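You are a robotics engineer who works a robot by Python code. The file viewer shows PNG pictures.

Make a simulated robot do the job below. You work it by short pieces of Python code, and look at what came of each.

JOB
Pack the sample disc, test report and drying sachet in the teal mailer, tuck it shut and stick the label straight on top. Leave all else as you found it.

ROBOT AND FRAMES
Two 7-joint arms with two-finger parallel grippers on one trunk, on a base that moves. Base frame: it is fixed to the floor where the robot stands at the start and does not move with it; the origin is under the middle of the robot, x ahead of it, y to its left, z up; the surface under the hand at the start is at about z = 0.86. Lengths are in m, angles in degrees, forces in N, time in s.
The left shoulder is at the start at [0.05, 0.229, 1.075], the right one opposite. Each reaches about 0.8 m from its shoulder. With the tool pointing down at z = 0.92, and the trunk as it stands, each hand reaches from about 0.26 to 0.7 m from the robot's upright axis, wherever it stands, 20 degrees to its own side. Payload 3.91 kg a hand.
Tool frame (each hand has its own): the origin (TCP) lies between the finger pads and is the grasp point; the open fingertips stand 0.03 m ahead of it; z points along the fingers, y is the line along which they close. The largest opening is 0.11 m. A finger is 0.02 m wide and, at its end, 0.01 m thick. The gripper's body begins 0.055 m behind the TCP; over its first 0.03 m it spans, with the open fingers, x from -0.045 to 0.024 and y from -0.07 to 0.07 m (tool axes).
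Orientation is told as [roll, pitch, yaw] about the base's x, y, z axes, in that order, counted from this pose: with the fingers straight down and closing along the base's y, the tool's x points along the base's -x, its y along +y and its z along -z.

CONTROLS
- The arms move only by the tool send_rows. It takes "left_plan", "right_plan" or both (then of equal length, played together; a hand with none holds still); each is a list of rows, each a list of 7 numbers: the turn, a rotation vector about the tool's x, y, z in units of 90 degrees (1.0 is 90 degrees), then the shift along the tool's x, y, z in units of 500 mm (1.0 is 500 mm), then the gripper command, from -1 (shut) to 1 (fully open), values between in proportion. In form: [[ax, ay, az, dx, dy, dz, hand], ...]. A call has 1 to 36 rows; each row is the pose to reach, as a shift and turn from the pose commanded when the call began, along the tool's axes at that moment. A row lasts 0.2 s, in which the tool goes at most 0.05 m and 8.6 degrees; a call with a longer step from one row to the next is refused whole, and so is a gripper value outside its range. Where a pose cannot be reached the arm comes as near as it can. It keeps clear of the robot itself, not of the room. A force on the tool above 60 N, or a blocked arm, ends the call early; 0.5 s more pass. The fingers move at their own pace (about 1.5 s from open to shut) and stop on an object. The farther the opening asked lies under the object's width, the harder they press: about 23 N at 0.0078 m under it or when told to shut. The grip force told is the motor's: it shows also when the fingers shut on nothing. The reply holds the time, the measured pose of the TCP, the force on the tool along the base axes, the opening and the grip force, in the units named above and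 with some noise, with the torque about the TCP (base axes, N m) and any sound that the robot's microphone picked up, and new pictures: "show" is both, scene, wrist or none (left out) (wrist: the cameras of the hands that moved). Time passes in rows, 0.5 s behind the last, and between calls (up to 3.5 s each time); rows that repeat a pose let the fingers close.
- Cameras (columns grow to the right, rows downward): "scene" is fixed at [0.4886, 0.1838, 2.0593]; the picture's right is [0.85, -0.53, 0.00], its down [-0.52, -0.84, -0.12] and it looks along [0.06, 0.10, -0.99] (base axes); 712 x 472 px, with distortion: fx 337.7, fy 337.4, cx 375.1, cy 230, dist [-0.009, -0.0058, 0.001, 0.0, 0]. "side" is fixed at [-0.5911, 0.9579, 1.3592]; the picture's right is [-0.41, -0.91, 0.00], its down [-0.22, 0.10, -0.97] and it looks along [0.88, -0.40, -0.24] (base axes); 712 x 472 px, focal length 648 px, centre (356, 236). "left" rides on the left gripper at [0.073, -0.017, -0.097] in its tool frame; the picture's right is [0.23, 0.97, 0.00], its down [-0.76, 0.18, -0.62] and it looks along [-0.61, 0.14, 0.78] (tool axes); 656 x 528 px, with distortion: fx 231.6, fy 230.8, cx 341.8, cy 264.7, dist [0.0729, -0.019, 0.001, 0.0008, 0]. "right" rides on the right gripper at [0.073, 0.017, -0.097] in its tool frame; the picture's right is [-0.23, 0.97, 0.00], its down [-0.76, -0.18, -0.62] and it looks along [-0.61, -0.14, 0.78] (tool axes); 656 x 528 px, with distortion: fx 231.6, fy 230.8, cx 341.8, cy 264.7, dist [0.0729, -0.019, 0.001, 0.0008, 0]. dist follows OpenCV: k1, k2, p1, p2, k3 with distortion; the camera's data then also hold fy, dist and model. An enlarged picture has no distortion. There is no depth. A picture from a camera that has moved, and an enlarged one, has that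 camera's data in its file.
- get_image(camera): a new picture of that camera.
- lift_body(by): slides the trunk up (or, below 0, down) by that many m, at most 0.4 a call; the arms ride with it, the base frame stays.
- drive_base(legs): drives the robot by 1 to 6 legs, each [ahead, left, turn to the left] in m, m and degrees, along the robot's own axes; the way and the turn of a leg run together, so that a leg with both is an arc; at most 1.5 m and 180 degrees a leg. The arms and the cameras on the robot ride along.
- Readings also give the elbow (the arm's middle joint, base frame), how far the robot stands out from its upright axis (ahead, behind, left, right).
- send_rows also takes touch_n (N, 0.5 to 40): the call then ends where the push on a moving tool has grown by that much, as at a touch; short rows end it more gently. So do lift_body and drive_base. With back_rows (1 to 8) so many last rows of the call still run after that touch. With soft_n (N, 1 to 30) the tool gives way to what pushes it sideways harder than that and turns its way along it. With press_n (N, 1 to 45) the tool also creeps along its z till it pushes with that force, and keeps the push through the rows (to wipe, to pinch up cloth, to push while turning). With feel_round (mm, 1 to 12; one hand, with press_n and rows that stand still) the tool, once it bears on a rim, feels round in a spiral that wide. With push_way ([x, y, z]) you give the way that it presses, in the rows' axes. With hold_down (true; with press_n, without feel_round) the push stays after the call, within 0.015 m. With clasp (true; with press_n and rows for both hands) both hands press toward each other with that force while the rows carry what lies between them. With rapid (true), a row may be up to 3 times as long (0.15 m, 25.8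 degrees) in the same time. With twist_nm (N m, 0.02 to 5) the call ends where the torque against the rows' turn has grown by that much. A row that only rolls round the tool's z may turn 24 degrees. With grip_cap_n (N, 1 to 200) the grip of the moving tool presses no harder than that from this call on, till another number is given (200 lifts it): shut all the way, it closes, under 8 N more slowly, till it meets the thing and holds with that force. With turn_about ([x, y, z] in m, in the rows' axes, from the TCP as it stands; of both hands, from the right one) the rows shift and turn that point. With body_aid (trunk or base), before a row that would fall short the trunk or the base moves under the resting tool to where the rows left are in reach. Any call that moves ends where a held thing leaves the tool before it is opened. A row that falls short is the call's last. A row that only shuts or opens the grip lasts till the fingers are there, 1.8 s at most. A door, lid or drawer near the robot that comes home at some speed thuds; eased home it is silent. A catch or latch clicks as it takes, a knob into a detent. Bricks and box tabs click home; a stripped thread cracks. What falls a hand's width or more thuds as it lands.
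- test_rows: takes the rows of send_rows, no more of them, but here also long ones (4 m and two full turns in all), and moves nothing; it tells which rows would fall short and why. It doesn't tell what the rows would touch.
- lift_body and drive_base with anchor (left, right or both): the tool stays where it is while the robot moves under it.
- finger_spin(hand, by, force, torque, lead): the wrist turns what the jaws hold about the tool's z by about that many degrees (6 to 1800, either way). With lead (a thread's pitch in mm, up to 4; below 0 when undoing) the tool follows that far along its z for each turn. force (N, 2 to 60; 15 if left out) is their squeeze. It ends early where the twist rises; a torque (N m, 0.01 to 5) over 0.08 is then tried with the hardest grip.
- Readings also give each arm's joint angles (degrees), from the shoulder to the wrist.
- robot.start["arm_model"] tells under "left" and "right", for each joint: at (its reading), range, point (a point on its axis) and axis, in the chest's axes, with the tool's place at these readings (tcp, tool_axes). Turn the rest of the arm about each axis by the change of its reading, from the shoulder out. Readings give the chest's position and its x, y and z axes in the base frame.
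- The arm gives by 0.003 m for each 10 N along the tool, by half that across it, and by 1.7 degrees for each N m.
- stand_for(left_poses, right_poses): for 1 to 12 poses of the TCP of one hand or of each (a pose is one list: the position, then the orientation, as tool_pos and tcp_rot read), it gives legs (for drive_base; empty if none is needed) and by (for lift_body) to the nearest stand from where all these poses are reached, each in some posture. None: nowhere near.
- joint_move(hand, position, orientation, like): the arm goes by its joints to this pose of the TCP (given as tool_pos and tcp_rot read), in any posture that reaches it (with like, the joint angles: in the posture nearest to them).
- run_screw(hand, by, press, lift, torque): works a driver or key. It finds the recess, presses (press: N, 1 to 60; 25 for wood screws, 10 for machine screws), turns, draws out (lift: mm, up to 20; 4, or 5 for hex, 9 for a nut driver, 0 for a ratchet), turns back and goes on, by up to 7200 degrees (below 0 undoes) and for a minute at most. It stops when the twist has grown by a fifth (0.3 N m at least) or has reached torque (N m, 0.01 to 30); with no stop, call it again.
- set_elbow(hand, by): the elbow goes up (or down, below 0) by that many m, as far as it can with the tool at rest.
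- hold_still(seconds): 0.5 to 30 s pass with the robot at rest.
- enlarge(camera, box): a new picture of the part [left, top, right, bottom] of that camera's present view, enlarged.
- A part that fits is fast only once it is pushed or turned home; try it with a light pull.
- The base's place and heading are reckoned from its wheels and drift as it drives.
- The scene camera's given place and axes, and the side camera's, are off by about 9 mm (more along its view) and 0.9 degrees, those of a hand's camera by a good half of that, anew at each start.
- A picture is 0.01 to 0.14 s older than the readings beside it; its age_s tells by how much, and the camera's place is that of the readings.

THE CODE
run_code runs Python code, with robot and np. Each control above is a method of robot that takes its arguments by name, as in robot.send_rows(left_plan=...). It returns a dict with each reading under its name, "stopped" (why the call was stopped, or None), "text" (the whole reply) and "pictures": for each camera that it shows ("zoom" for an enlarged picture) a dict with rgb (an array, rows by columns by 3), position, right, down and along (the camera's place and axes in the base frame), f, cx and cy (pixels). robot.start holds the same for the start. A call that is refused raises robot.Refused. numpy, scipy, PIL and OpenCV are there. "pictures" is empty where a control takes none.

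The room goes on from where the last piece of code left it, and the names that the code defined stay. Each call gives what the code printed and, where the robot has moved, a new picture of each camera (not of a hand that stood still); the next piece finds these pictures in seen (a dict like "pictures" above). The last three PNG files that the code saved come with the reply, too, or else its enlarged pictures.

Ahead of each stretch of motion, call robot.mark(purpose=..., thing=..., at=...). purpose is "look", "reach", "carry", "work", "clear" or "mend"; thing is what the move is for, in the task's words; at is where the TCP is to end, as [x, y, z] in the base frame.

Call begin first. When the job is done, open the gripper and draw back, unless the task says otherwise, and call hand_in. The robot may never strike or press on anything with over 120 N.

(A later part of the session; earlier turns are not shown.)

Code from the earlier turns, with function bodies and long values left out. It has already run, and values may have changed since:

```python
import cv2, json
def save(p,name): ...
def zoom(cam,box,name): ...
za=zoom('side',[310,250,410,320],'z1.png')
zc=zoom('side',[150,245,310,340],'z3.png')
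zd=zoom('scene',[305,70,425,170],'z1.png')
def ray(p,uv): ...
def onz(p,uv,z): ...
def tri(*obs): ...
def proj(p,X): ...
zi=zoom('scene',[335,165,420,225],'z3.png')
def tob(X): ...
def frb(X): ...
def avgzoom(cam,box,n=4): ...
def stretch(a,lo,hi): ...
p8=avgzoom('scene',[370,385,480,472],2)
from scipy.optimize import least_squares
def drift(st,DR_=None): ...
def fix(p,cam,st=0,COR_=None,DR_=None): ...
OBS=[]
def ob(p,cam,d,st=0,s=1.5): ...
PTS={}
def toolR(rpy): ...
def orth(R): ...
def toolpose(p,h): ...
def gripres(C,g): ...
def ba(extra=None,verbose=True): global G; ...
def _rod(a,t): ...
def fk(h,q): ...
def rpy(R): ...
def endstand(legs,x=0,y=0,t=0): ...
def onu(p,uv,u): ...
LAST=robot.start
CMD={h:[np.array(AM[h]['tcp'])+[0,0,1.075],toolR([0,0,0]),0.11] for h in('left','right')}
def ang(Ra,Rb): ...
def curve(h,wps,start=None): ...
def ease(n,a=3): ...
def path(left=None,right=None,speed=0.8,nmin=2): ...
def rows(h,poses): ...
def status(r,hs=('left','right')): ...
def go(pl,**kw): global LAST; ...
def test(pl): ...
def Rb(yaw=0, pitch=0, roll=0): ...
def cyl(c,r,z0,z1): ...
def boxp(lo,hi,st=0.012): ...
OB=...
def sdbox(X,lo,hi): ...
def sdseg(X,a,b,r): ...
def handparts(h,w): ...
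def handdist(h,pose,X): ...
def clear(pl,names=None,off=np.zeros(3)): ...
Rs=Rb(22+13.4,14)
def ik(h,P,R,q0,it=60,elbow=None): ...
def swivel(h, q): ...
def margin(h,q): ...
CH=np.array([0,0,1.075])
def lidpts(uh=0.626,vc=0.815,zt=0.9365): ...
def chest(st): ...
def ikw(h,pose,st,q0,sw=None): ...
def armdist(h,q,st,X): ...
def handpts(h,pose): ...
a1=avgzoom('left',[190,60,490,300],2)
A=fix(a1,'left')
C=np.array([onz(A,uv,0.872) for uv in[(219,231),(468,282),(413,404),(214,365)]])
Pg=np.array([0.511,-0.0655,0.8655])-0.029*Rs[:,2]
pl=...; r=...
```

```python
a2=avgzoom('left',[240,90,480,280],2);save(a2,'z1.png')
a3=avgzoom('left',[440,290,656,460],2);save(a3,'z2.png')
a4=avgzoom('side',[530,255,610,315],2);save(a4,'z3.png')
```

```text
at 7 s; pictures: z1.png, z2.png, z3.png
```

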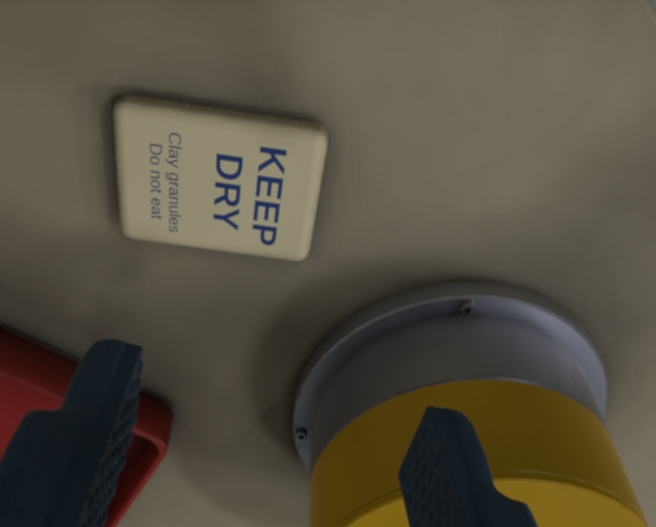

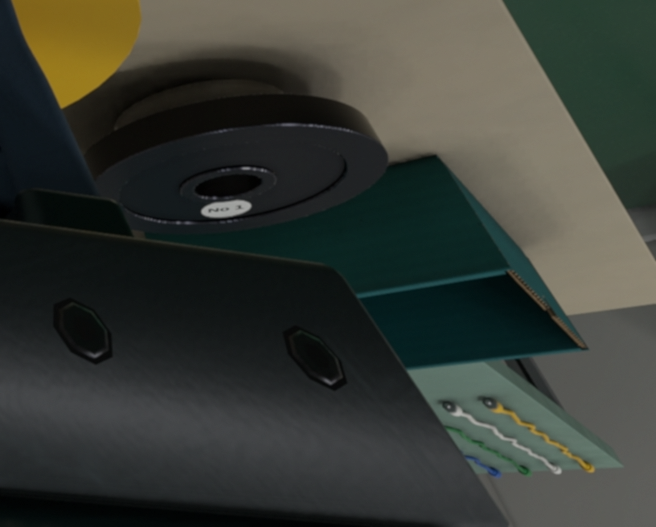

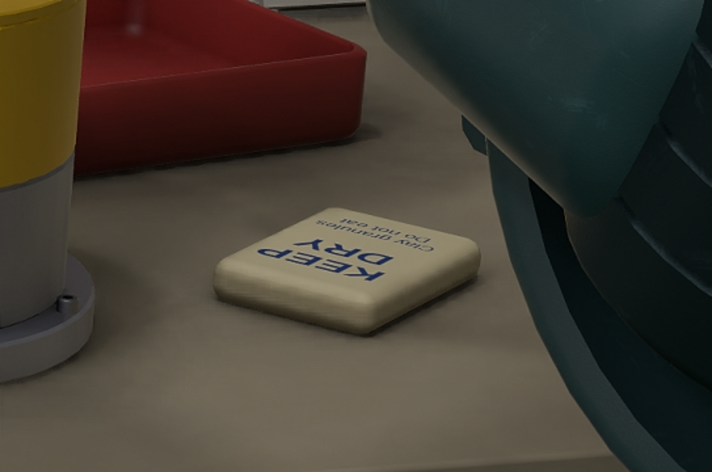

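```python
ob(a2,'left',{'scr2':(467,309),'K2':(287,150)});ob(a4,'side',{'K2':(377,280)},s=2.5)
ob(a3,'left',{'FRb':(436,154),'FRt':(508,270),'FLt':(587,349),'disc':(228,185)},s=2.5)
ba()
A=fix(a2,'left')
C=np.array([onz(A,uv,0.870) for uv in[(112,95),(330,124),(306,262),(123,237)]]);print(C,C.mean(0),PTS['K2'],PTS['Ktop'],PTS['FRb'],PTS['disc'])
d=C[1]-C[0]+C[2]-C[3];ys=np.degrees(np.arctan2(d[1],d[0]))-90;print(ys,np.linalg.norm(d)/2)
Rs=Rb(ys+13.4,3);Pg=np.r_[C.mean(0)[:2],0.861]-0.029*Rs[:,2]
pl=path(left=[(Pg-0.06*Rs[:,2],Rs,0.088),(Pg-0.008*Rs[:,2],Rs,0.088)],speed=0.6);clear(pl);clear({'left':[(Pg,Rs,0.088)]})
```

```text
scene [-0.4575  0.5091 -0.9107] [-0.0024  0.0015  0.0009]
side [-0.4445  0.1221 -0.112 ] [ 0.0004 -0.      0.0083]
left [ 0.249  -0.1287 -0.181 ] [ 0.0006 -0.0033  0.0025]
right [ 0.5422 -0.2605  0.2491] [-0.0004  0.0059  0.0048]
drift {0: array([0., 0., 0.])} cost 22.425016734737557 G [ 0.0093  0.0556  0.0268  0.023   0.0249  0.0453 -0.067 ]
grip [-0.3  0.3 -0.1  0.4 -0.5 -0.4 -0.5 -0.   0.1  0.   0.  -0.4  0.2  0.1 -0.   0.3 -0.2 -0.  -0.3  0.7 -0.1  0.  -0.5 -1.3 -0.2 -0.3  0.3 -0.3  0.1  0.4 -0.
  0.2  0.9 -0.7]
  resid scr2 scene 0 [ 1.5939 -1.7269]
  resid scr2 left 0 [2.4605 1.1302]
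  resid scr2 left 0 [-2.3211 -2.1674]
  resid K2 side 0 [-8.1869 -1.4424]
[[ 0.4857 -0.1104  0.87  ]
 [ 0.457  -0.0419  0.87  ]
 [ 0.5054 -0.0227  0.87  ]
 [ 0.5325 -0.0906  0.87  ]] [ 0.4952 -0.0664  0.87  ] [ 0.4694 -0.0517  0.8755] [ 0.4863 -0.0501  0.8751] [0.573  0.5684 0.8647] [0.6258 0.3963 0.9095]
22.292083383860614 0.07369575797407708
left 8 rows; yellow: 29mm body row7; white: 63mm body row7; tray: 44mm mid- row7
left 1 rows; yellow: 28mm body row0; white: 62mm body row0; tray: 44mm mid- row0
at 7 s; pictures: none, as the robot has not moved
```

```python
Pg=np.array([0.4958,-0.0662,0.861])-0.029*Rs[:,2]
robot.mark(purpose='mend',thing='drying sachet',at=list(map(float,Pg)))
pl=path(left=[(Pg-0.06*Rs[:,2],Rs,0.088),(Pg-0.008*Rs[:,2],Rs,0.088)],speed=0.55)
pl['left']=[(P,R,0.088) for P,R,w in pl['left']]
r=go(pl)
r=go({'left':[(Pg+d*Rs[:,2],Rs,0.088) for d in np.arange(-0.0065,0.008,0.0015)]},touch_n=4)
a5=avgzoom('side',[520,235,620,315],2);save(a5,'z1.png')
print(toolpose(robot.get_image(camera='left')['pictures']['left'],'left')[0])
```

```text
t 8.8 stopped: None | base [0.0048, 0.0026, -0.0] chest [0.0002, -0.0007, 1.0747]
left uvz [0.4946 0.0496 0.8983] err [-0.0014  0.0005  0.0004] rot [0.1, -3.0, 22.1] F [1.0, 0.1, -0.1] T [-0.04, 0.03, 0.02] w 0.088 g 0.0 
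   q [98.5, -1.7, -99.9, 68.2, -81.2, 83.9, -89.1] elbow [0.2999 0.2782 1.1174]
  > left joints allow a turn about the tool's z of: [80.0, -280.0]
t 11.1 stopped: stopped in row 9 (left hand): the force on the tool changed by as much as was asked; the commanded pose now lies on the row's line, as far along as the tool got | base [0.0048, 0.0026, -0.0] chest [0.0002, -0.0007, 1.0746]
left uvz [0.4956 0.0493 0.8908] err [0. 0. 0.] rot [0.0, -3.0, 22.1] F [-0.1, -0.4, 0.4] T [-0.01, 0.01, -0.03] w 0.088 g 0.1 
   q [97.7, -1.8, -100.4, 68.1, -81.8, 83.2, -89.1] elbow [0.3006 0.2778 1.115 ]
  > left joints allow a turn about the tool's z of: [80.0, -280.0]
  > stopped in row 9 (left hand): the force on the tool changed by as much as was asked; the commanded pose now lies on the row's line, as far along as the tool got
[ 0.4931 -0.0675  0.8901]
at 11 s; pictures: scene, left, side, z1.png
```

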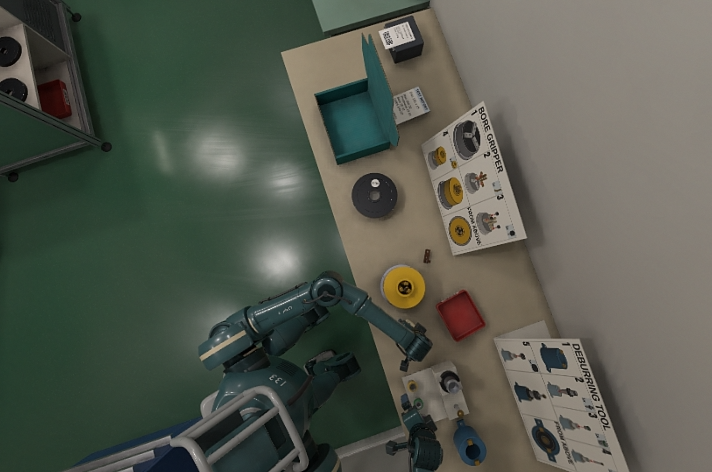

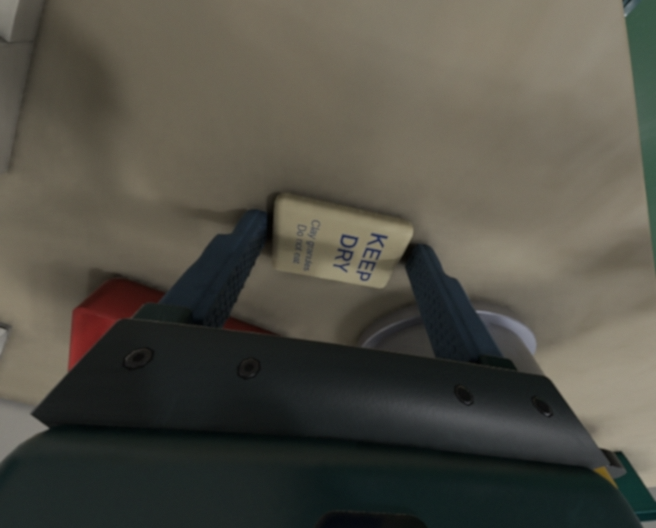

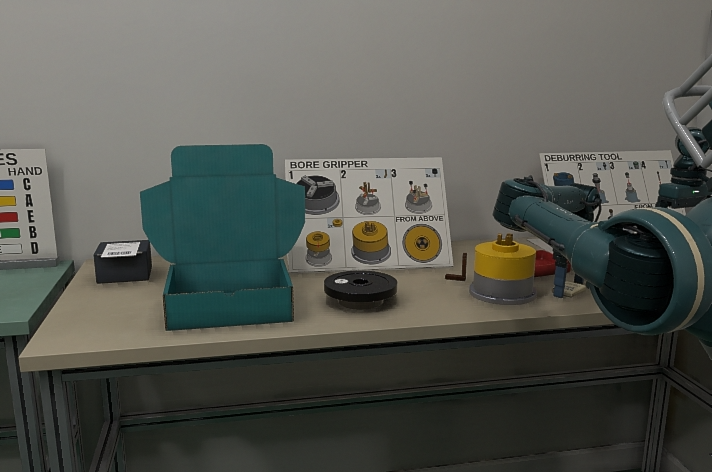

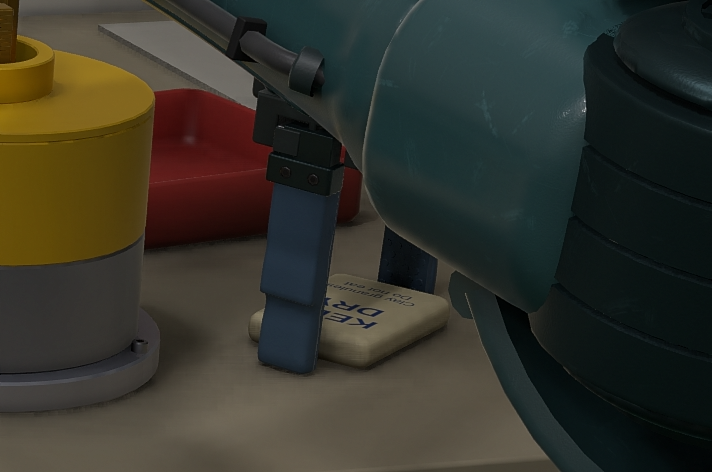

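```python
P=CMD['left'][0].copy();R=CMD['left'][1]
r=go({'left':[(P,R,0.0)]},grip_cap_n=16,show='wrist'); save(r['pictures']['left'],'z1.png')
if r['left_width']>0.06:
    robot.mark(purpose='carry',thing='drying sachet',at=[0.36,0.2,1.08])
    pl=path(left=[(P+[-0.008,0,0.06],R,None),(np.array([0.46,-0.035,1.055]),Rb(26,6),None),(np.array([0.36,0.2,1.08]),Rb(20,6),None)],speed=0.7)
    clear(pl); r=go(pl); print(swivel('left',r['left_joint angles']))
```

```text
t 12.3 stopped: None | base [0.0048, 0.0026, -0.0] chest [0.0002, -0.0007, 1.0747]
left uvz [0.4954 0.0494 0.8909] err [-0.0001  0.0001  0.0001] rot [0.0, -3.0, 22.1] F [0.2, 0.0, -0.7] T [-0.03, 0.01, 0.0] w 0.0694 g 11.4 
   q [97.7, -1.8, -100.4, 68.1, -81.8, 83.2, -89.0] elbow [0.3006 0.2778 1.115 ]
  > left joints allow a turn about the tool's z of: [80.0, -280.0]
left 19 rows; yellow: 29mm body row0; white: 62mm body row0; tray: 62mm body row0
t 16.3 stopped: None | base [0.0048, 0.0026, -0.0] chest [-0.0, 0.0006, 1.0736]
left uvz [0.3039 0.2775 1.0795] err [-0.0001 -0.0005 -0.0005] rot [0.0, -5.7, 6.7] F [0.7, -0.3, -1.0] T [-0.01, 0.01, -0.03] w 0.0685 g 12.7 
   q [118.1, 52.0, -83.3, 117.6, -66.2, 105.1, -103.8] elbow [0.1188 0.5012 1.1778]
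  > left joints allow a turn about the tool's z of: [70.0, -300.0]
-0.6869883854846506
at 16 s; pictures: scene, left, side, z1.png
```

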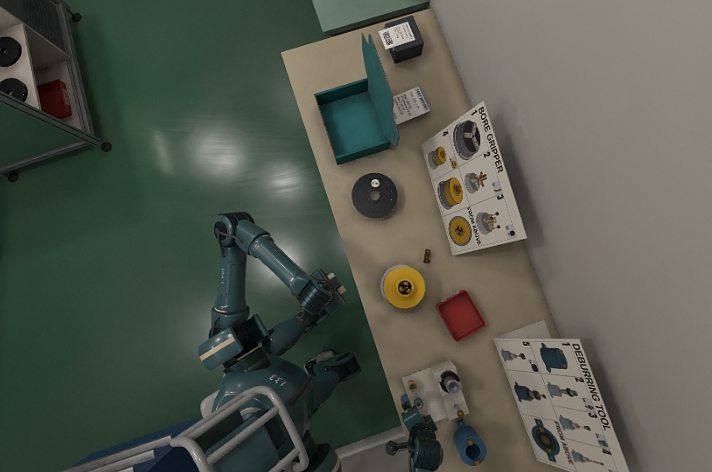

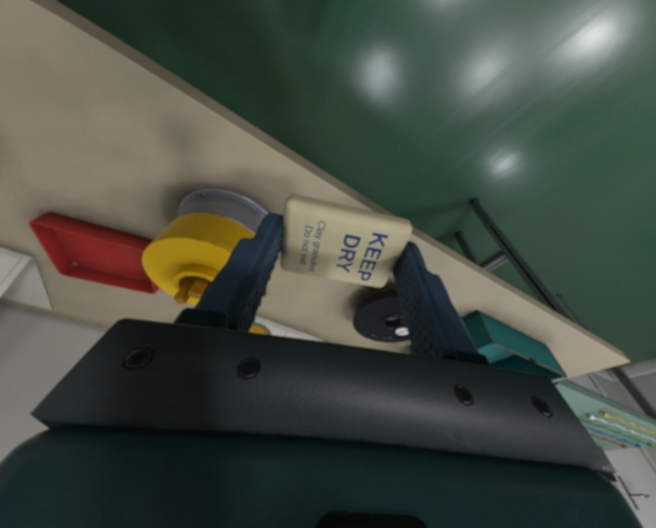

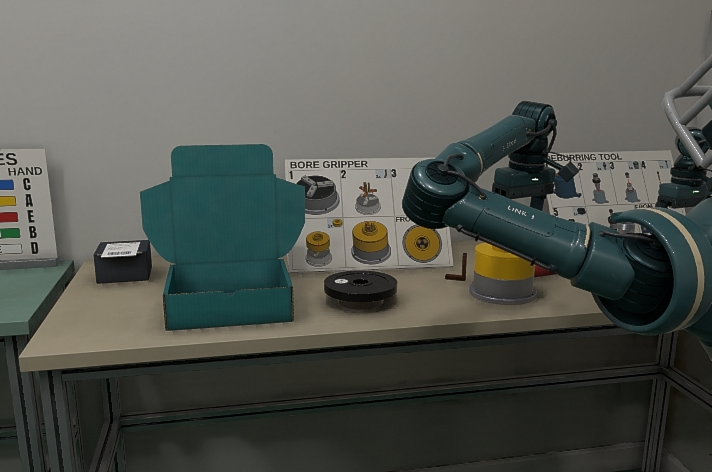

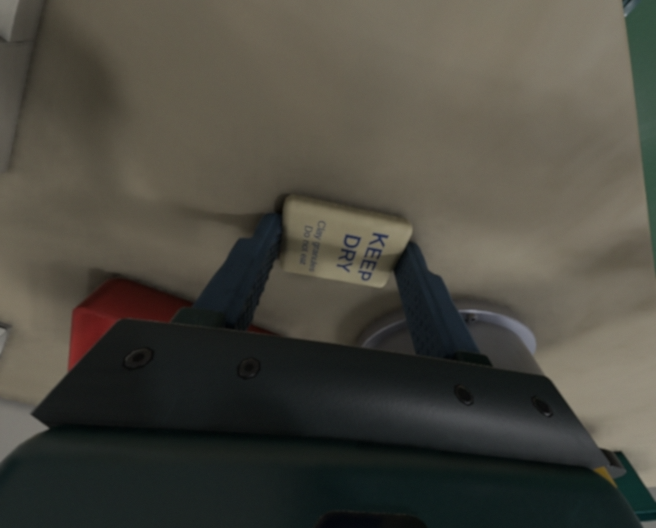

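```python
TZ=0.860
S2=fix(p8,'scene')
print(tob(onz(S2,(575,285),0.865)),tob(onz(S2,(615,360),0.98)),tob(onz(S2,(615,360),1.0)),tob(onz(S2,(523,115),0.896)),tob(onz(S2,(546,155),0.96)))
OB['blue']=np.vstack([cyl([0.56,-0.34],0.05,TZ,1.02),cyl([0.56,-0.21],0.012,TZ,0.98)])
sach_ref=avgzoom('left',[250,170,450,330],2)
q0=np.array(LAST['right_joint angles'])
for tgt in([0.38,-0.24,1.08],[0.39,-0.22,1.07]):
  for sw in(10,25):
    q,e=ik('right',np.array(tgt)-CH,Rb(0),[118,52,-83,117,-66,105,-104],elbow=sw)
    ps=[]
    for t in np.linspace(0,1,21):
        p,r_,_,_=fk('right',q0+(q-q0)*t); ps.append((p+CH,r_,0.11))
    print(tgt,sw,q.round(),round(e,5),margin('right',q)); print(np.array([p[0] for p in ps[::4]]).round(2).tolist(),max(ang(p[1],Rb(0)) for p in ps)); clear({'right':ps})
```

```text
[ 0.561  -0.3386  0.865 ] [ 0.5565 -0.3218  0.98  ] [ 0.5542 -0.3104  1.    ] [ 0.5597 -0.2206  0.896 ] [ 0.558  -0.2171  0.96  ]
[0.38, -0.24, 1.08] 10 [ 136.   54. -109.  110.  -59.   99. -113.] 0.0 15.837179338299393
[[0.37, -0.26, 1.02], [0.35, -0.36, 1.04], [0.34, -0.37, 1.02], [0.36, -0.32, 1.02], [0.38, -0.25, 1.04], [0.38, -0.24, 1.08]] 34.19921695015716
right 21 rows; white: 47mm tip- row12; blue: 59mm bump row11
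[0.38, -0.24, 1.08] 25 [ 152.   48. -131.  110.  -51.   89. -120.] 0.0 16.290796505998628
[[0.37, -0.26, 1.02], [0.35, -0.36, 1.04], [0.35, -0.36, 1.01], [0.37, -0.28, 1.01], [0.38, -0.22, 1.04], [0.38, -0.24, 1.08]] 39.231784343146956
right 21 rows; white: 34mm tip- row11; blue: 56mm bump row9
[0.39, -0.22, 1.07] 10 [ 130.   51. -105.  109.  -61.   98. -110.] 0.0 16.74710263582709
[[0.37, -0.26, 1.02], [0.35, -0.36, 1.04], [0.35, -0.37, 1.02], [0.37, -0.31, 1.01], [0.38, -0.24, 1.03], [0.39, -0.22, 1.07]] 35.07331973346419
right 21 rows; white: 39mm tip- row12; blue: 54mm bump row11
[0.39, -0.22, 1.07] 25 [ 147.   46. -126.  109.  -53.   88. -117.] 1e-05 20.892247763632795
[[0.37, -0.26, 1.02], [0.35, -0.36, 1.04], [0.35, -0.35, 1.01], [0.38, -0.27, 1.01], [0.38, -0.2, 1.03], [0.39, -0.22, 1.07]] 39.97692335240534
right 21 rows; white: 30mm tip- row11; blue: 53mm bump row9
at 16 s; pictures: 102_zoom.png, 103_zoom.png
```

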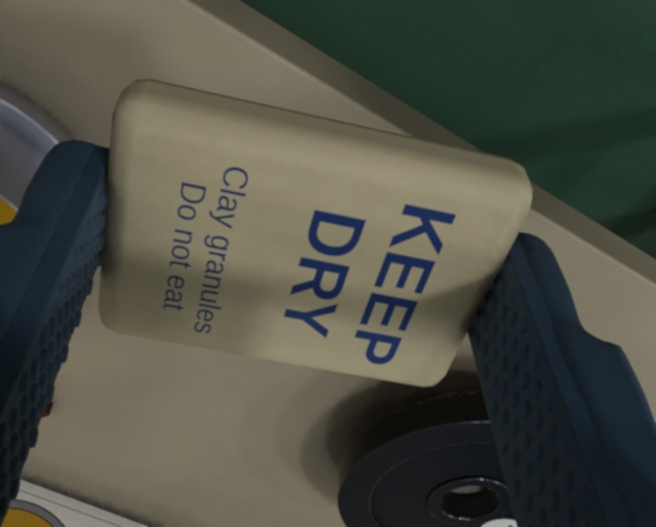

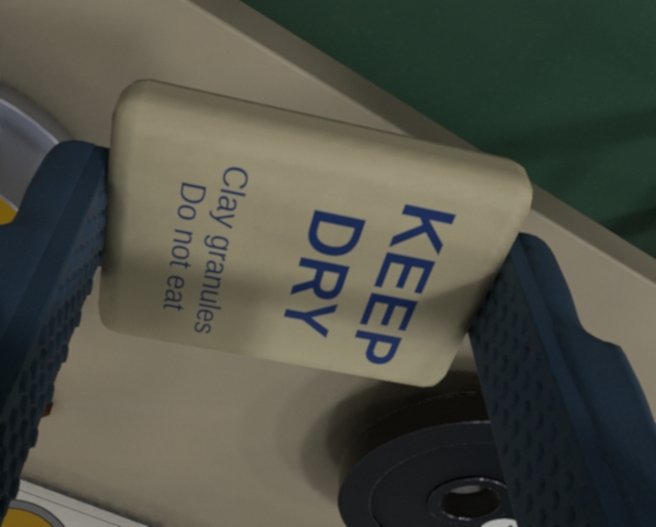

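```python
def sync(r,hs=('left','right')):
    global LAST
    LAST=r
    for h in hs:
        P,R=toolpose(robot.get_image(camera=h)['pictures'][h],h)
        CMD[h]=[(P+np.array(r[h+'_tool_pos']))/2,orth(R+toolR(r[h+'_tcp_rot'])),CMD[h][2]]
    status(r,hs)
robot.mark(purpose='reach',thing='sample disc',at=list(map(float,frb([0.518,0.484,0.918]))))
r=robot.joint_move(hand='right',position=[0.375,-0.24,1.08],orientation=[0,0,-13.4],like=[136,54,-109,110,-59,99,-113]); sync(r,['right'])
if not r['stopped']:
    d=frb([0.085,0.63,0])
    r=robot.drive_base(legs=[[float(d[0]),float(d[1]),0]]); sync(r)
    b1=avgzoom('right',[180,100,520,340],2);save(b1,'z1.png')
    b2=avgzoom('left',[250,170,450,330],1);save(b2,'z2.png')
```

```text
t 21.8 stopped: None | base [0.0048, 0.0026, -0.0] chest [0.0001, 0.0007, 1.0737]
right uvz [ 0.42   -0.1469  1.0797] err [-0.0004 -0.0006  0.0003] rot [0.0, 0.1, -13.3] F [-0.2, 0.4, 0.3] T [-0.03, 0.0, 0.05] w 0.1101 g 0.0 
   q [132.4, 55.0, -104.1, 110.8, -60.1, 101.3, -111.0] elbow [ 0.3012 -0.4162  1.2   ]
t 27.4 stopped: None | base [0.226, 0.5975, 0.3] chest [0.2257, 0.5997, 1.0754]
left uvz [0.3826 0.9161 1.0796] err [ 0.0002 -0.0001  0.0002] rot [0.0, -5.8, 7.0] F [0.1, -1.0, -0.7] T [-0.03, -0.03, -0.01] w 0.0685 g 12.4 
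   q [117.8, 51.9, -83.0, 117.5, -66.3, 105.3, -103.8] elbow [0.1951 1.1396 1.1717]
right uvz [0.5023 0.4929 1.0805] err [0.0001 0.     0.    ] rot [0.1, 0.2, -12.8] F [-0.5, -0.1, -0.5] T [0.02, 0.0, 0.02] w 0.1101 g 0.0 
   q [132.3, 55.0, -104.0, 110.7, -60.0, 101.3, -111.1] elbow [0.3872 0.2234 1.2034]
at 27 s; pictures: scene, right, left, side, z1.png, z2.png
```

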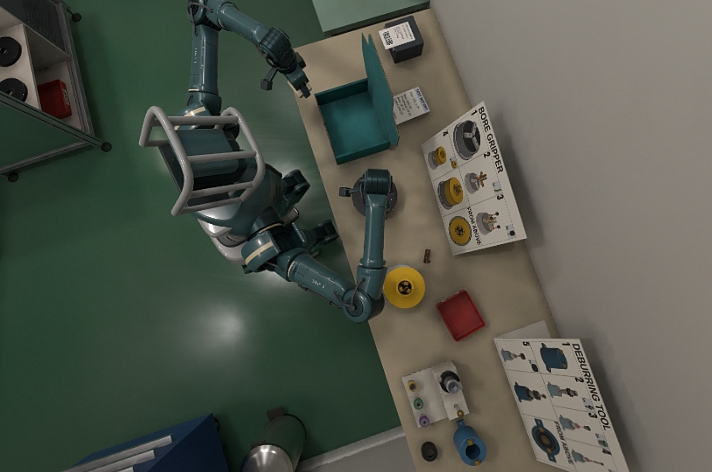

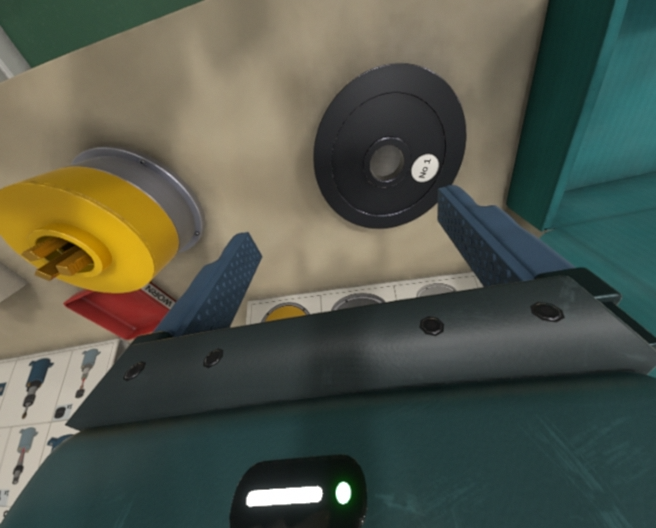

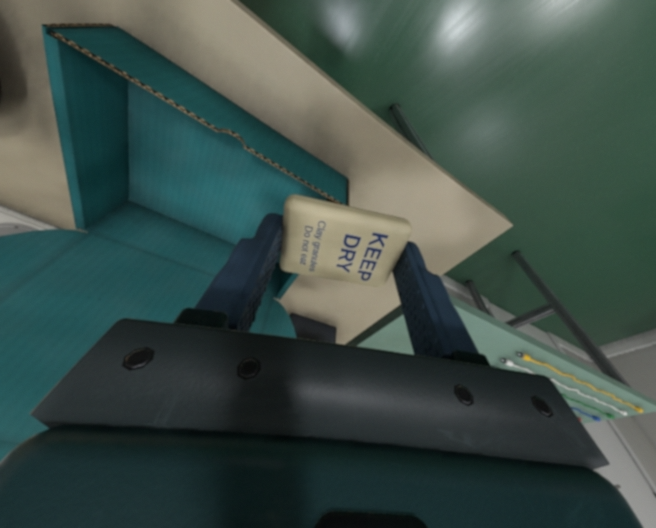

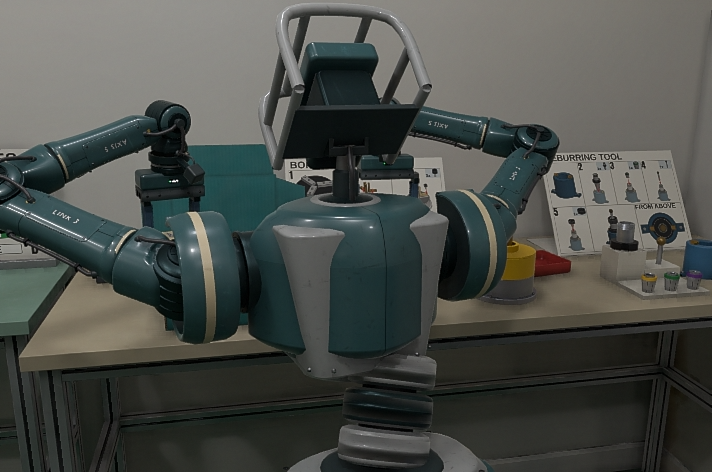

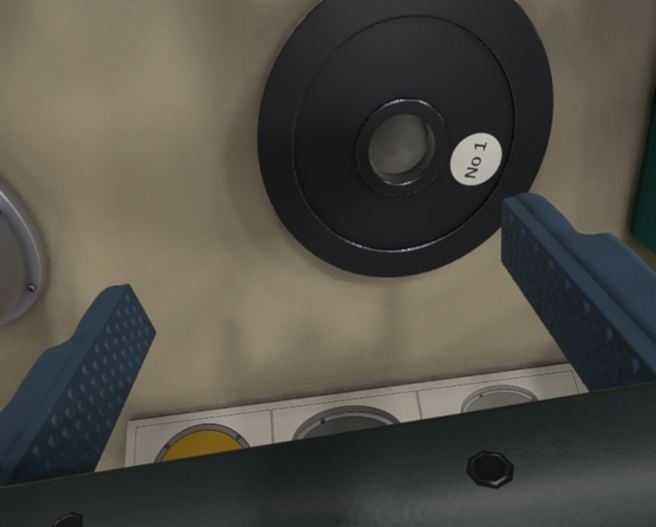

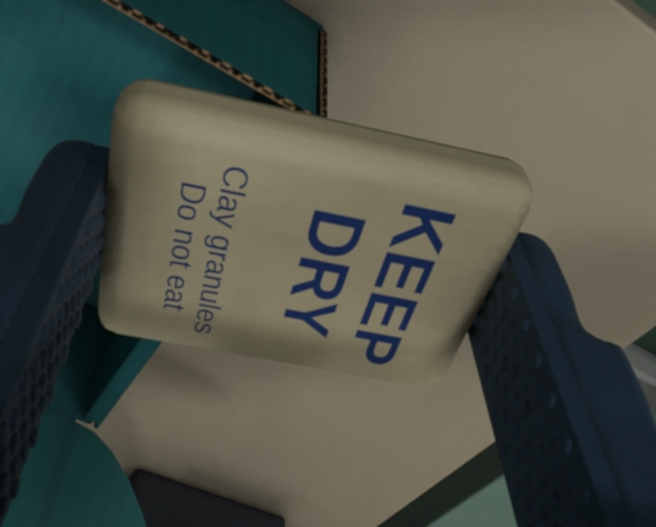

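```python
b3=avgzoom('right',[290,30,600,260],2);save(stretch(b3['f32'],0,170),'z1.png')
b4=avgzoom('left',[20,0,380,320],2);save(stretch(b4['f32'],0,130),'z2.png')
b5=avgzoom('right',[60,120,300,320],2);save(b5,'z3.png')
```

```text
at 27 s; pictures: z1.png, z2.png, z3.png
```

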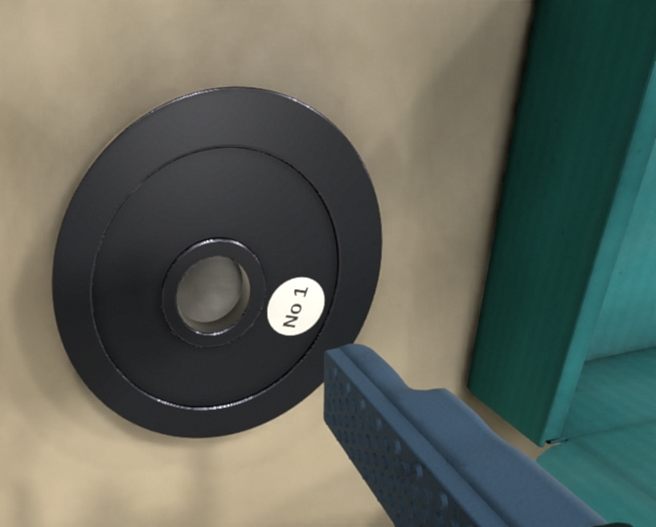

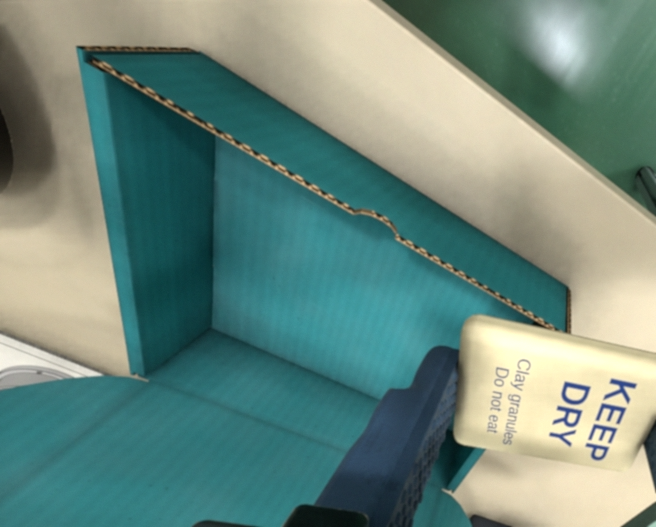

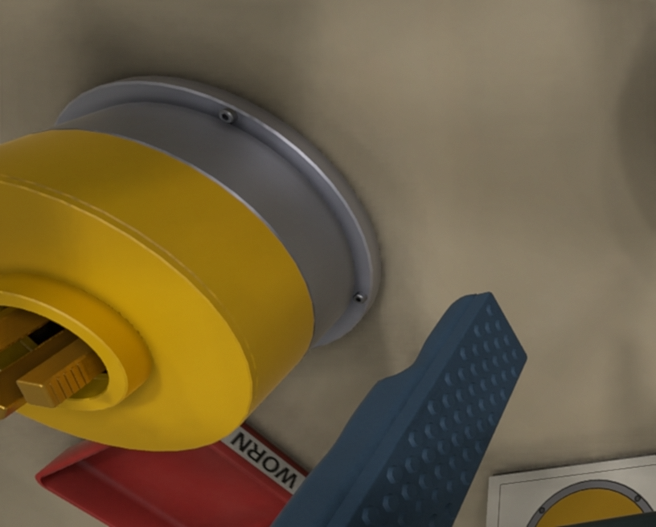

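```python
OBS[:]=[o for o in OBS if o[0]!='K2']
ob(b3,'right',{'disc':(213,295),'stick':(296,307),'BRt':(541,447),'BRb':(468,390)},st=1)
ob(b5,'right',{'scr1':(226,118),'scr0':(358,297),'postBL':(489,476)},st=1)
ob(b4,'left',{'FRt':(77,46),'FRb':(198,50),'BRt':(131,375),'FLb':(570,287),'BLt':(452,492),'inBR':(212,329)},st=1)
ob(zi,'scene',{'stick':(338,144)});ob(za,'side',{'stick':(230,210)});ob(a3,'left',{'stick':(226,208)},s=2.5)
ob(zd,'scene',{'BRb':(473,374)});ob(zc,'side',{'FLb':(70,406)},s=2.5)
def ex(C,D,P): return [(P[k][2]-0.8605)/0.0007 for k in('FRb','BRb','FLb')]
ba(ex)
for k in['disc','stick','FRt','FLt','BRt','BLt','FRb','FLb','BRb','wLt','wRt','wRc','labFL','labFR','labBL','labBR']: print(k,tob(PTS[k]))
def edgepts(p,c,z,r0,r1,n=90,sign=1):
    g=cv2.GaussianBlur(p['f32'].mean(2),(0,0),0.8);out=[]
    from scipy.ndimage import map_coordinates
    rs=np.linspace(r0,r1,200)
    for t in np.linspace(0,2*np.pi,n,endpoint=False):
        X=np.c_[c[0]+rs*np.cos(t),c[1]+rs*np.sin(t),np.full(len(rs),z)];uv=proj(p,X)
        v=map_coordinates(g,[uv[:,1],uv[:,0]],order=1);d=np.gradient(v)*sign;i=np.argmax(d);out.append(X[i])
    return np.array(out)
def circ(X,c,r):
    S=least_squares(lambda x:(np.linalg.norm(X[:,:2]-x[:2],axis=1)-x[2])/0.0003,[c[0],c[1],r],loss='cauchy');return S.x
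A=fix(b3,'right',1)
for z in(0.902,0.906,0.91):
    x=circ(edgepts(A,PTS['disc'],z,0.07,0.09),PTS['disc'],0.08);print(z,tob([x[0],x[1],z]),x[2])
L=fix(b4,'left',1)
print('inner floor corner',tob(onz(L,(212,329),0.863)),'rim inner',tob(onz(L,(104,72),0.935)),tob(onz(L,(145,374),0.935)))
```

```text
scene [-0.2224  0.4459 -0.8474] [-0.001   0.005  -0.0023]
side [-0.4856  0.1075 -0.2209] [-0.0019  0.0008 -0.003 ]
left [ 0.1989 -0.1944 -0.192 ] [ 0.0008 -0.0048  0.0042]
right [ 0.4198 -0.2164  0.2861] [-0.0005  0.0043  0.0065]
drift {0: array([0., 0., 0.]), 1: array([ 0.0016, -0.0084, -0.0055])} cost 25.48803280923903 G [ 0.0093  0.0556  0.0288  0.0233  0.0247  0.0451 -0.0649]
grip [-0.3  0.4 -0.1  0.5 -0.5 -0.3 -0.5  0.   0.2 -0.2 -0.1 -0.6  0.   0.2  0.1  0.5 -0.2 -0.1 -0.3  0.7 -0.  -0.1 -0.5 -1.4 -0.2 -0.   0.4 -0.2  0.1  0.3 -0.1
  0.   0.8 -0.1]
  resid FRt left 0 [5.4248 1.0303]
  resid scr2 left 0 [3.2687 0.2628]
  resid scr2 left 0 [-1.9915 -3.2716]
  resid BRt left 1 [-0.6996 -2.5359]
disc [0.5177 0.5327 0.9065]
stick [0.5332 0.5729 0.9045]
FRt [0.4271 0.689  0.9348]
FLt [0.4233 0.9384 0.9354]
BRt [0.6266 0.6919 0.9343]
BLt [0.6207 0.94   0.9356]
FRb [0.4272 0.6894 0.8606]
FLb [0.4233 0.9379 0.8606]
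BRb [0.6275 0.6925 0.8605]
wLt [0.6232 0.9926 1.0993]
wRt [0.6276 0.64   1.101 ]
wRc [0.627  0.64   1.0203]
labFL [0.7141 1.1022 0.9339]
labFR [0.7172 1.0257 0.9339]
labBL [0.8285 1.1069 0.9345]
labBR [0.831  1.0303 0.9348]
0.902 [0.5189 0.5328 0.902 ] 0.08106009826083059
0.906 [0.5176 0.5324 0.906 ] 0.07986227567817308
0.91 [0.5165 0.5319 0.91  ] 0.07867793268254394
inner floor corner [0.6253 0.7023 0.863 ] rim inner [0.4306 0.6979 0.935 ] [0.6211 0.7013 0.935 ]
at 27 s; pictures: none, as the robot has not moved
```

```python
ST=1
def W(uvz,R=None,w=None):
    Rd,t=drift(ST); return (Rd.T@(frb(uvz)-t),None if R is None else Rd.T@R,w)
def true(pose):
    Rd,t=drift(ST); return (Rd@pose[0]+t,Rd@pose[1],pose[2])
def tclear(pl,names=None): clear({h:[true(p) for p in ps] for h,ps in pl.items()},names)
def mark(purpose,thing,pose): robot.mark(purpose=purpose,thing=thing,at=[float(x) for x in pose[0]])
DG=np.array([0.5177,0.485,0.918])
pl=path(right=[W(DG+[0,0,0.06],Rb(0),0.083),W(DG+[0,0,0.023],Rb(0),0.083)],speed=0.6)
test({'right':pl['right']+[W(DG,Rb(0),0.083),W([0.51,0.49,1.0],Rb(0),0),W([0.52,0.775,1.0],Rb(0),0),W([0.535,0.775,0.895],Rb(0),0)]})
mark('reach','sample disc',W(DG))
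r=go(pl)
r=go(path(right=[W(DG,Rb(0),0.083)],speed=0.12),touch_n=5,show='wrist');save(r['pictures']['right'],'z1.png')
if r['right_tool_pos'][2]<0.923:
    r=go({'right':[(CMD['right'][0],CMD['right'][1],0.0)]})
```

```text
every row is in reach
t 29.5 stopped: None | base [0.226, 0.5974, 0.3] chest [0.2257, 0.5997, 1.0752]
right uvz [0.5157 0.4931 0.9402] err [-0.0002  0.0005 -0.0008] rot [0.0, 0.3, -13.3] F [0.3, -0.4, -0.3] T [-0.03, 0.03, -0.01] w 0.0827 g 0.1 
   q [118.2, 58.6, -112.3, 119.0, -76.2, 85.2, -109.3] elbow [0.3989 0.2164 1.1523]
  > right joints allow a turn about the tool's z of: [290.0, -60.0]
t 31.2 stopped: None | base [0.226, 0.5974, 0.3] chest [0.2257, 0.5997, 1.0752]
right uvz [0.5166 0.4932 0.9171] err [ 0.0007  0.0004 -0.0009] rot [0.0, 0.2, -13.3] F [-1.0, 0.4, -0.3] T [-0.04, -0.01, 0.01] w 0.0827 g 0.0 
   q [115.4, 58.7, -113.4, 119.6, -79.2, 82.6, -108.8] elbow [0.4022 0.2173 1.1419]
  > right joints allow a turn about the tool's z of: [280.0, -60.0]
t 32.4 stopped: None | base [0.226, 0.5974, 0.3] chest [0.2257, 0.5997, 1.0752]
right uvz [0.5166 0.4935 0.9172] err [ 0.0008  0.0006 -0.0008] rot [0.1, 0.2, -13.3] F [0.3, -0.6, 0.1] T [0.02, 0.03, -0.03] w 0.0646 g 23.2 
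   q [115.4, 58.7, -113.3, 119.6, -79.2, 82.6, -108.7] elbow [0.4022 0.2173 1.1419]
  > right joints allow a turn about the tool's z of: [280.0, -60.0]
at 32 s; pictures: scene, right, side, z1.png
```

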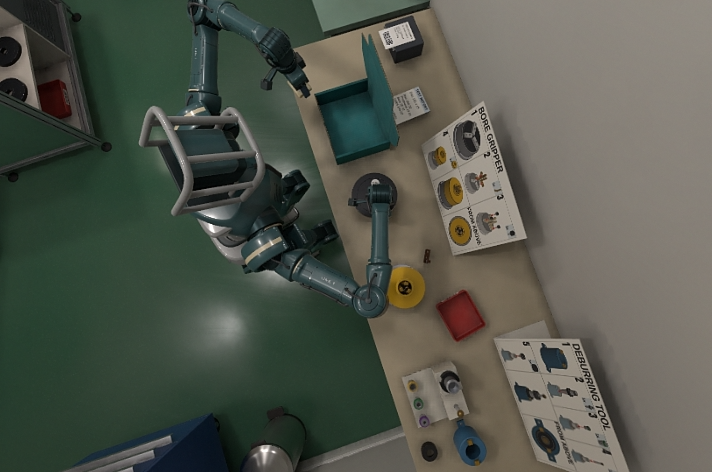

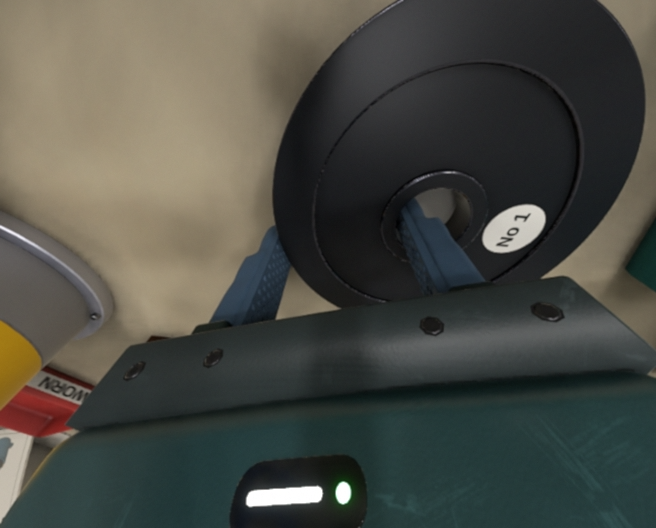

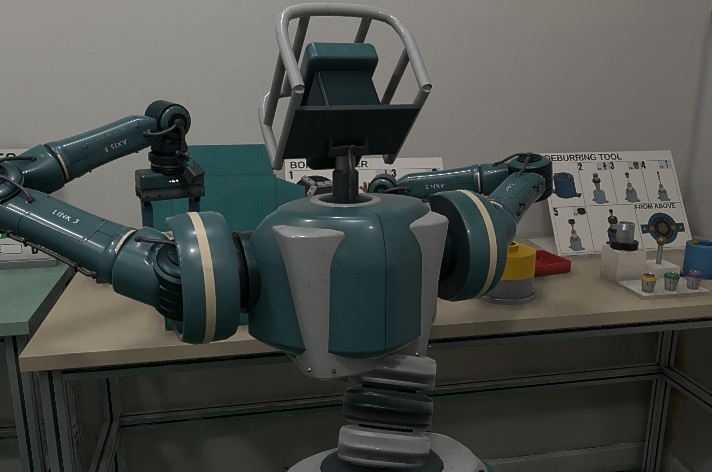

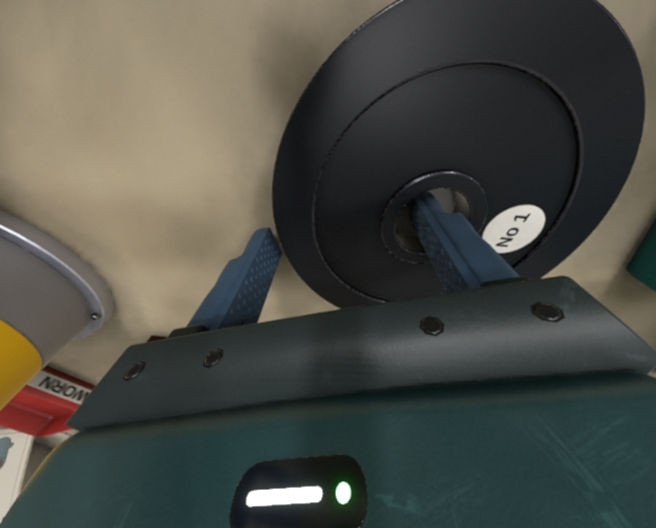

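```python
ref=seen['right']
mark('carry','sample disc',W([0.535,0.777,0.895]))
r=go(path(right=[W(DG+[0,0,0.018],Rb(0),0.0)],speed=0.12))
now=robot.get_image(camera='right')['pictures']['right']
save(np.dstack([ref['rgb'].mean(2),now['rgb'].mean(2),now['rgb'].mean(2)]).astype(np.uint8),'z1.png')
```

```text
t 34.1 stopped: None | base [0.226, 0.5974, 0.3] chest [0.226, 0.6001, 1.0739]
right uvz [0.5169 0.4926 0.9349] err [ 0.0009 -0.0003 -0.0011] rot [-0.1, -0.1, -13.4] F [0.0, 0.5, -9.5] T [-0.42, 0.1, -0.01] w 0.0646 g 22.9 
   q [118.5, 58.6, -113.4, 119.4, -76.8, 84.3, -109.1] elbow [0.4018 0.2159 1.1517]
  > right joints allow a turn about the tool's z of: [290.0, -60.0]
at 34 s; pictures: scene, right, side, z1.png
```

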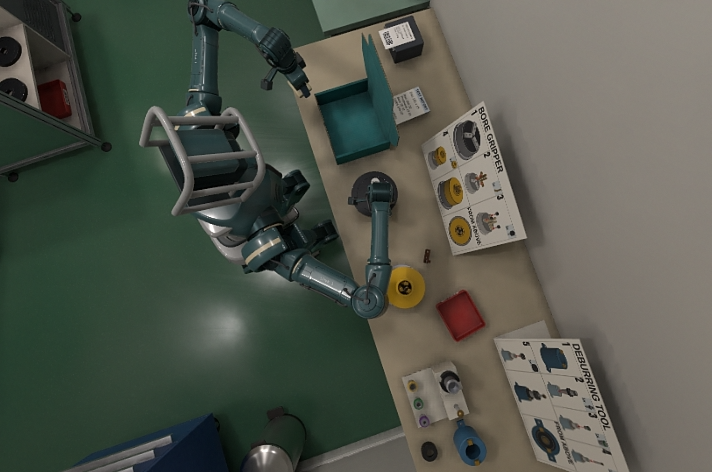

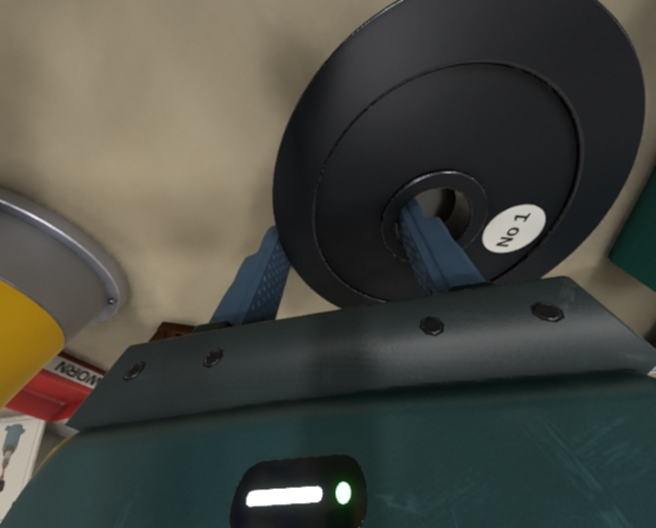

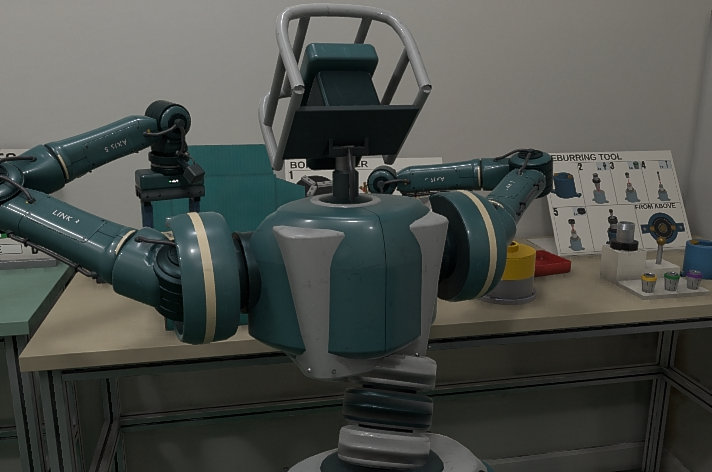

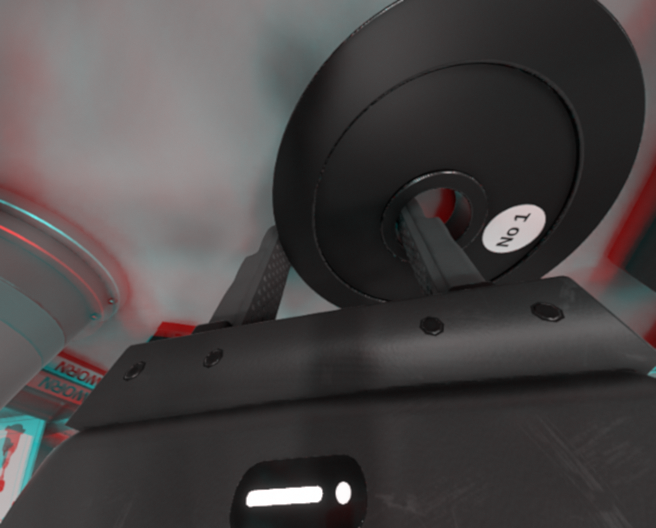

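```python
OB['lid']=lidpts(0.6245,0.816,0.935)
DP=np.array([0.5345,0.776,0.894])
pl=path(right=[W([0.519,0.52,0.987],Rb(0),0),W([0.523,0.68,1.0],Rb(0),0),W([0.53,0.772,0.99],Rb(0),0),W([0.532,0.776,0.977],Rb(0),0)],speed=0.55)
tclear(pl,['lid','box'])
XL=handpts('left',(CMD['left'][0],CMD['left'][1],0.069)); dd=[handdist('right',(p[0],p[1],0.065),XL) for p in pl['right']]; print(min(dd))
if min(dd)[0]>0.025:
    r=go(pl)
    c1=avgzoom('left',[20,0,380,320],2);save(stretch(c1['f32'],0,130),'z1.png')
    c2=avgzoom('scene',[300,65,430,175],2);save(stretch(c2['f32'],0,150),'z2.png')
```

```text
right 17 rows; lid: 45mm wrist row16; box: 33mm tip- row11
(np.float64(0.047269518573504456), 'cam')
t 38.4 stopped: None | base [0.226, 0.5974, 0.3] chest [0.2264, 0.6012, 1.0743]
right uvz [0.5285 0.7831 0.9782] err [-0.0003 -0.0007  0.0012] rot [-0.1, -0.1, -13.4] F [0.3, 0.7, -9.0] T [-0.41, 0.12, 0.02] w 0.0646 g 23.1 
   q [112.5, 4.4, -104.0, 76.1, -65.4, 84.5, -98.6] elbow [0.4652 0.4918 1.1867]
  > right joints allow a turn about the tool's z of: [290.0, -70.0]
at 38 s; pictures: scene, right, side, z1.png, z2.png
```

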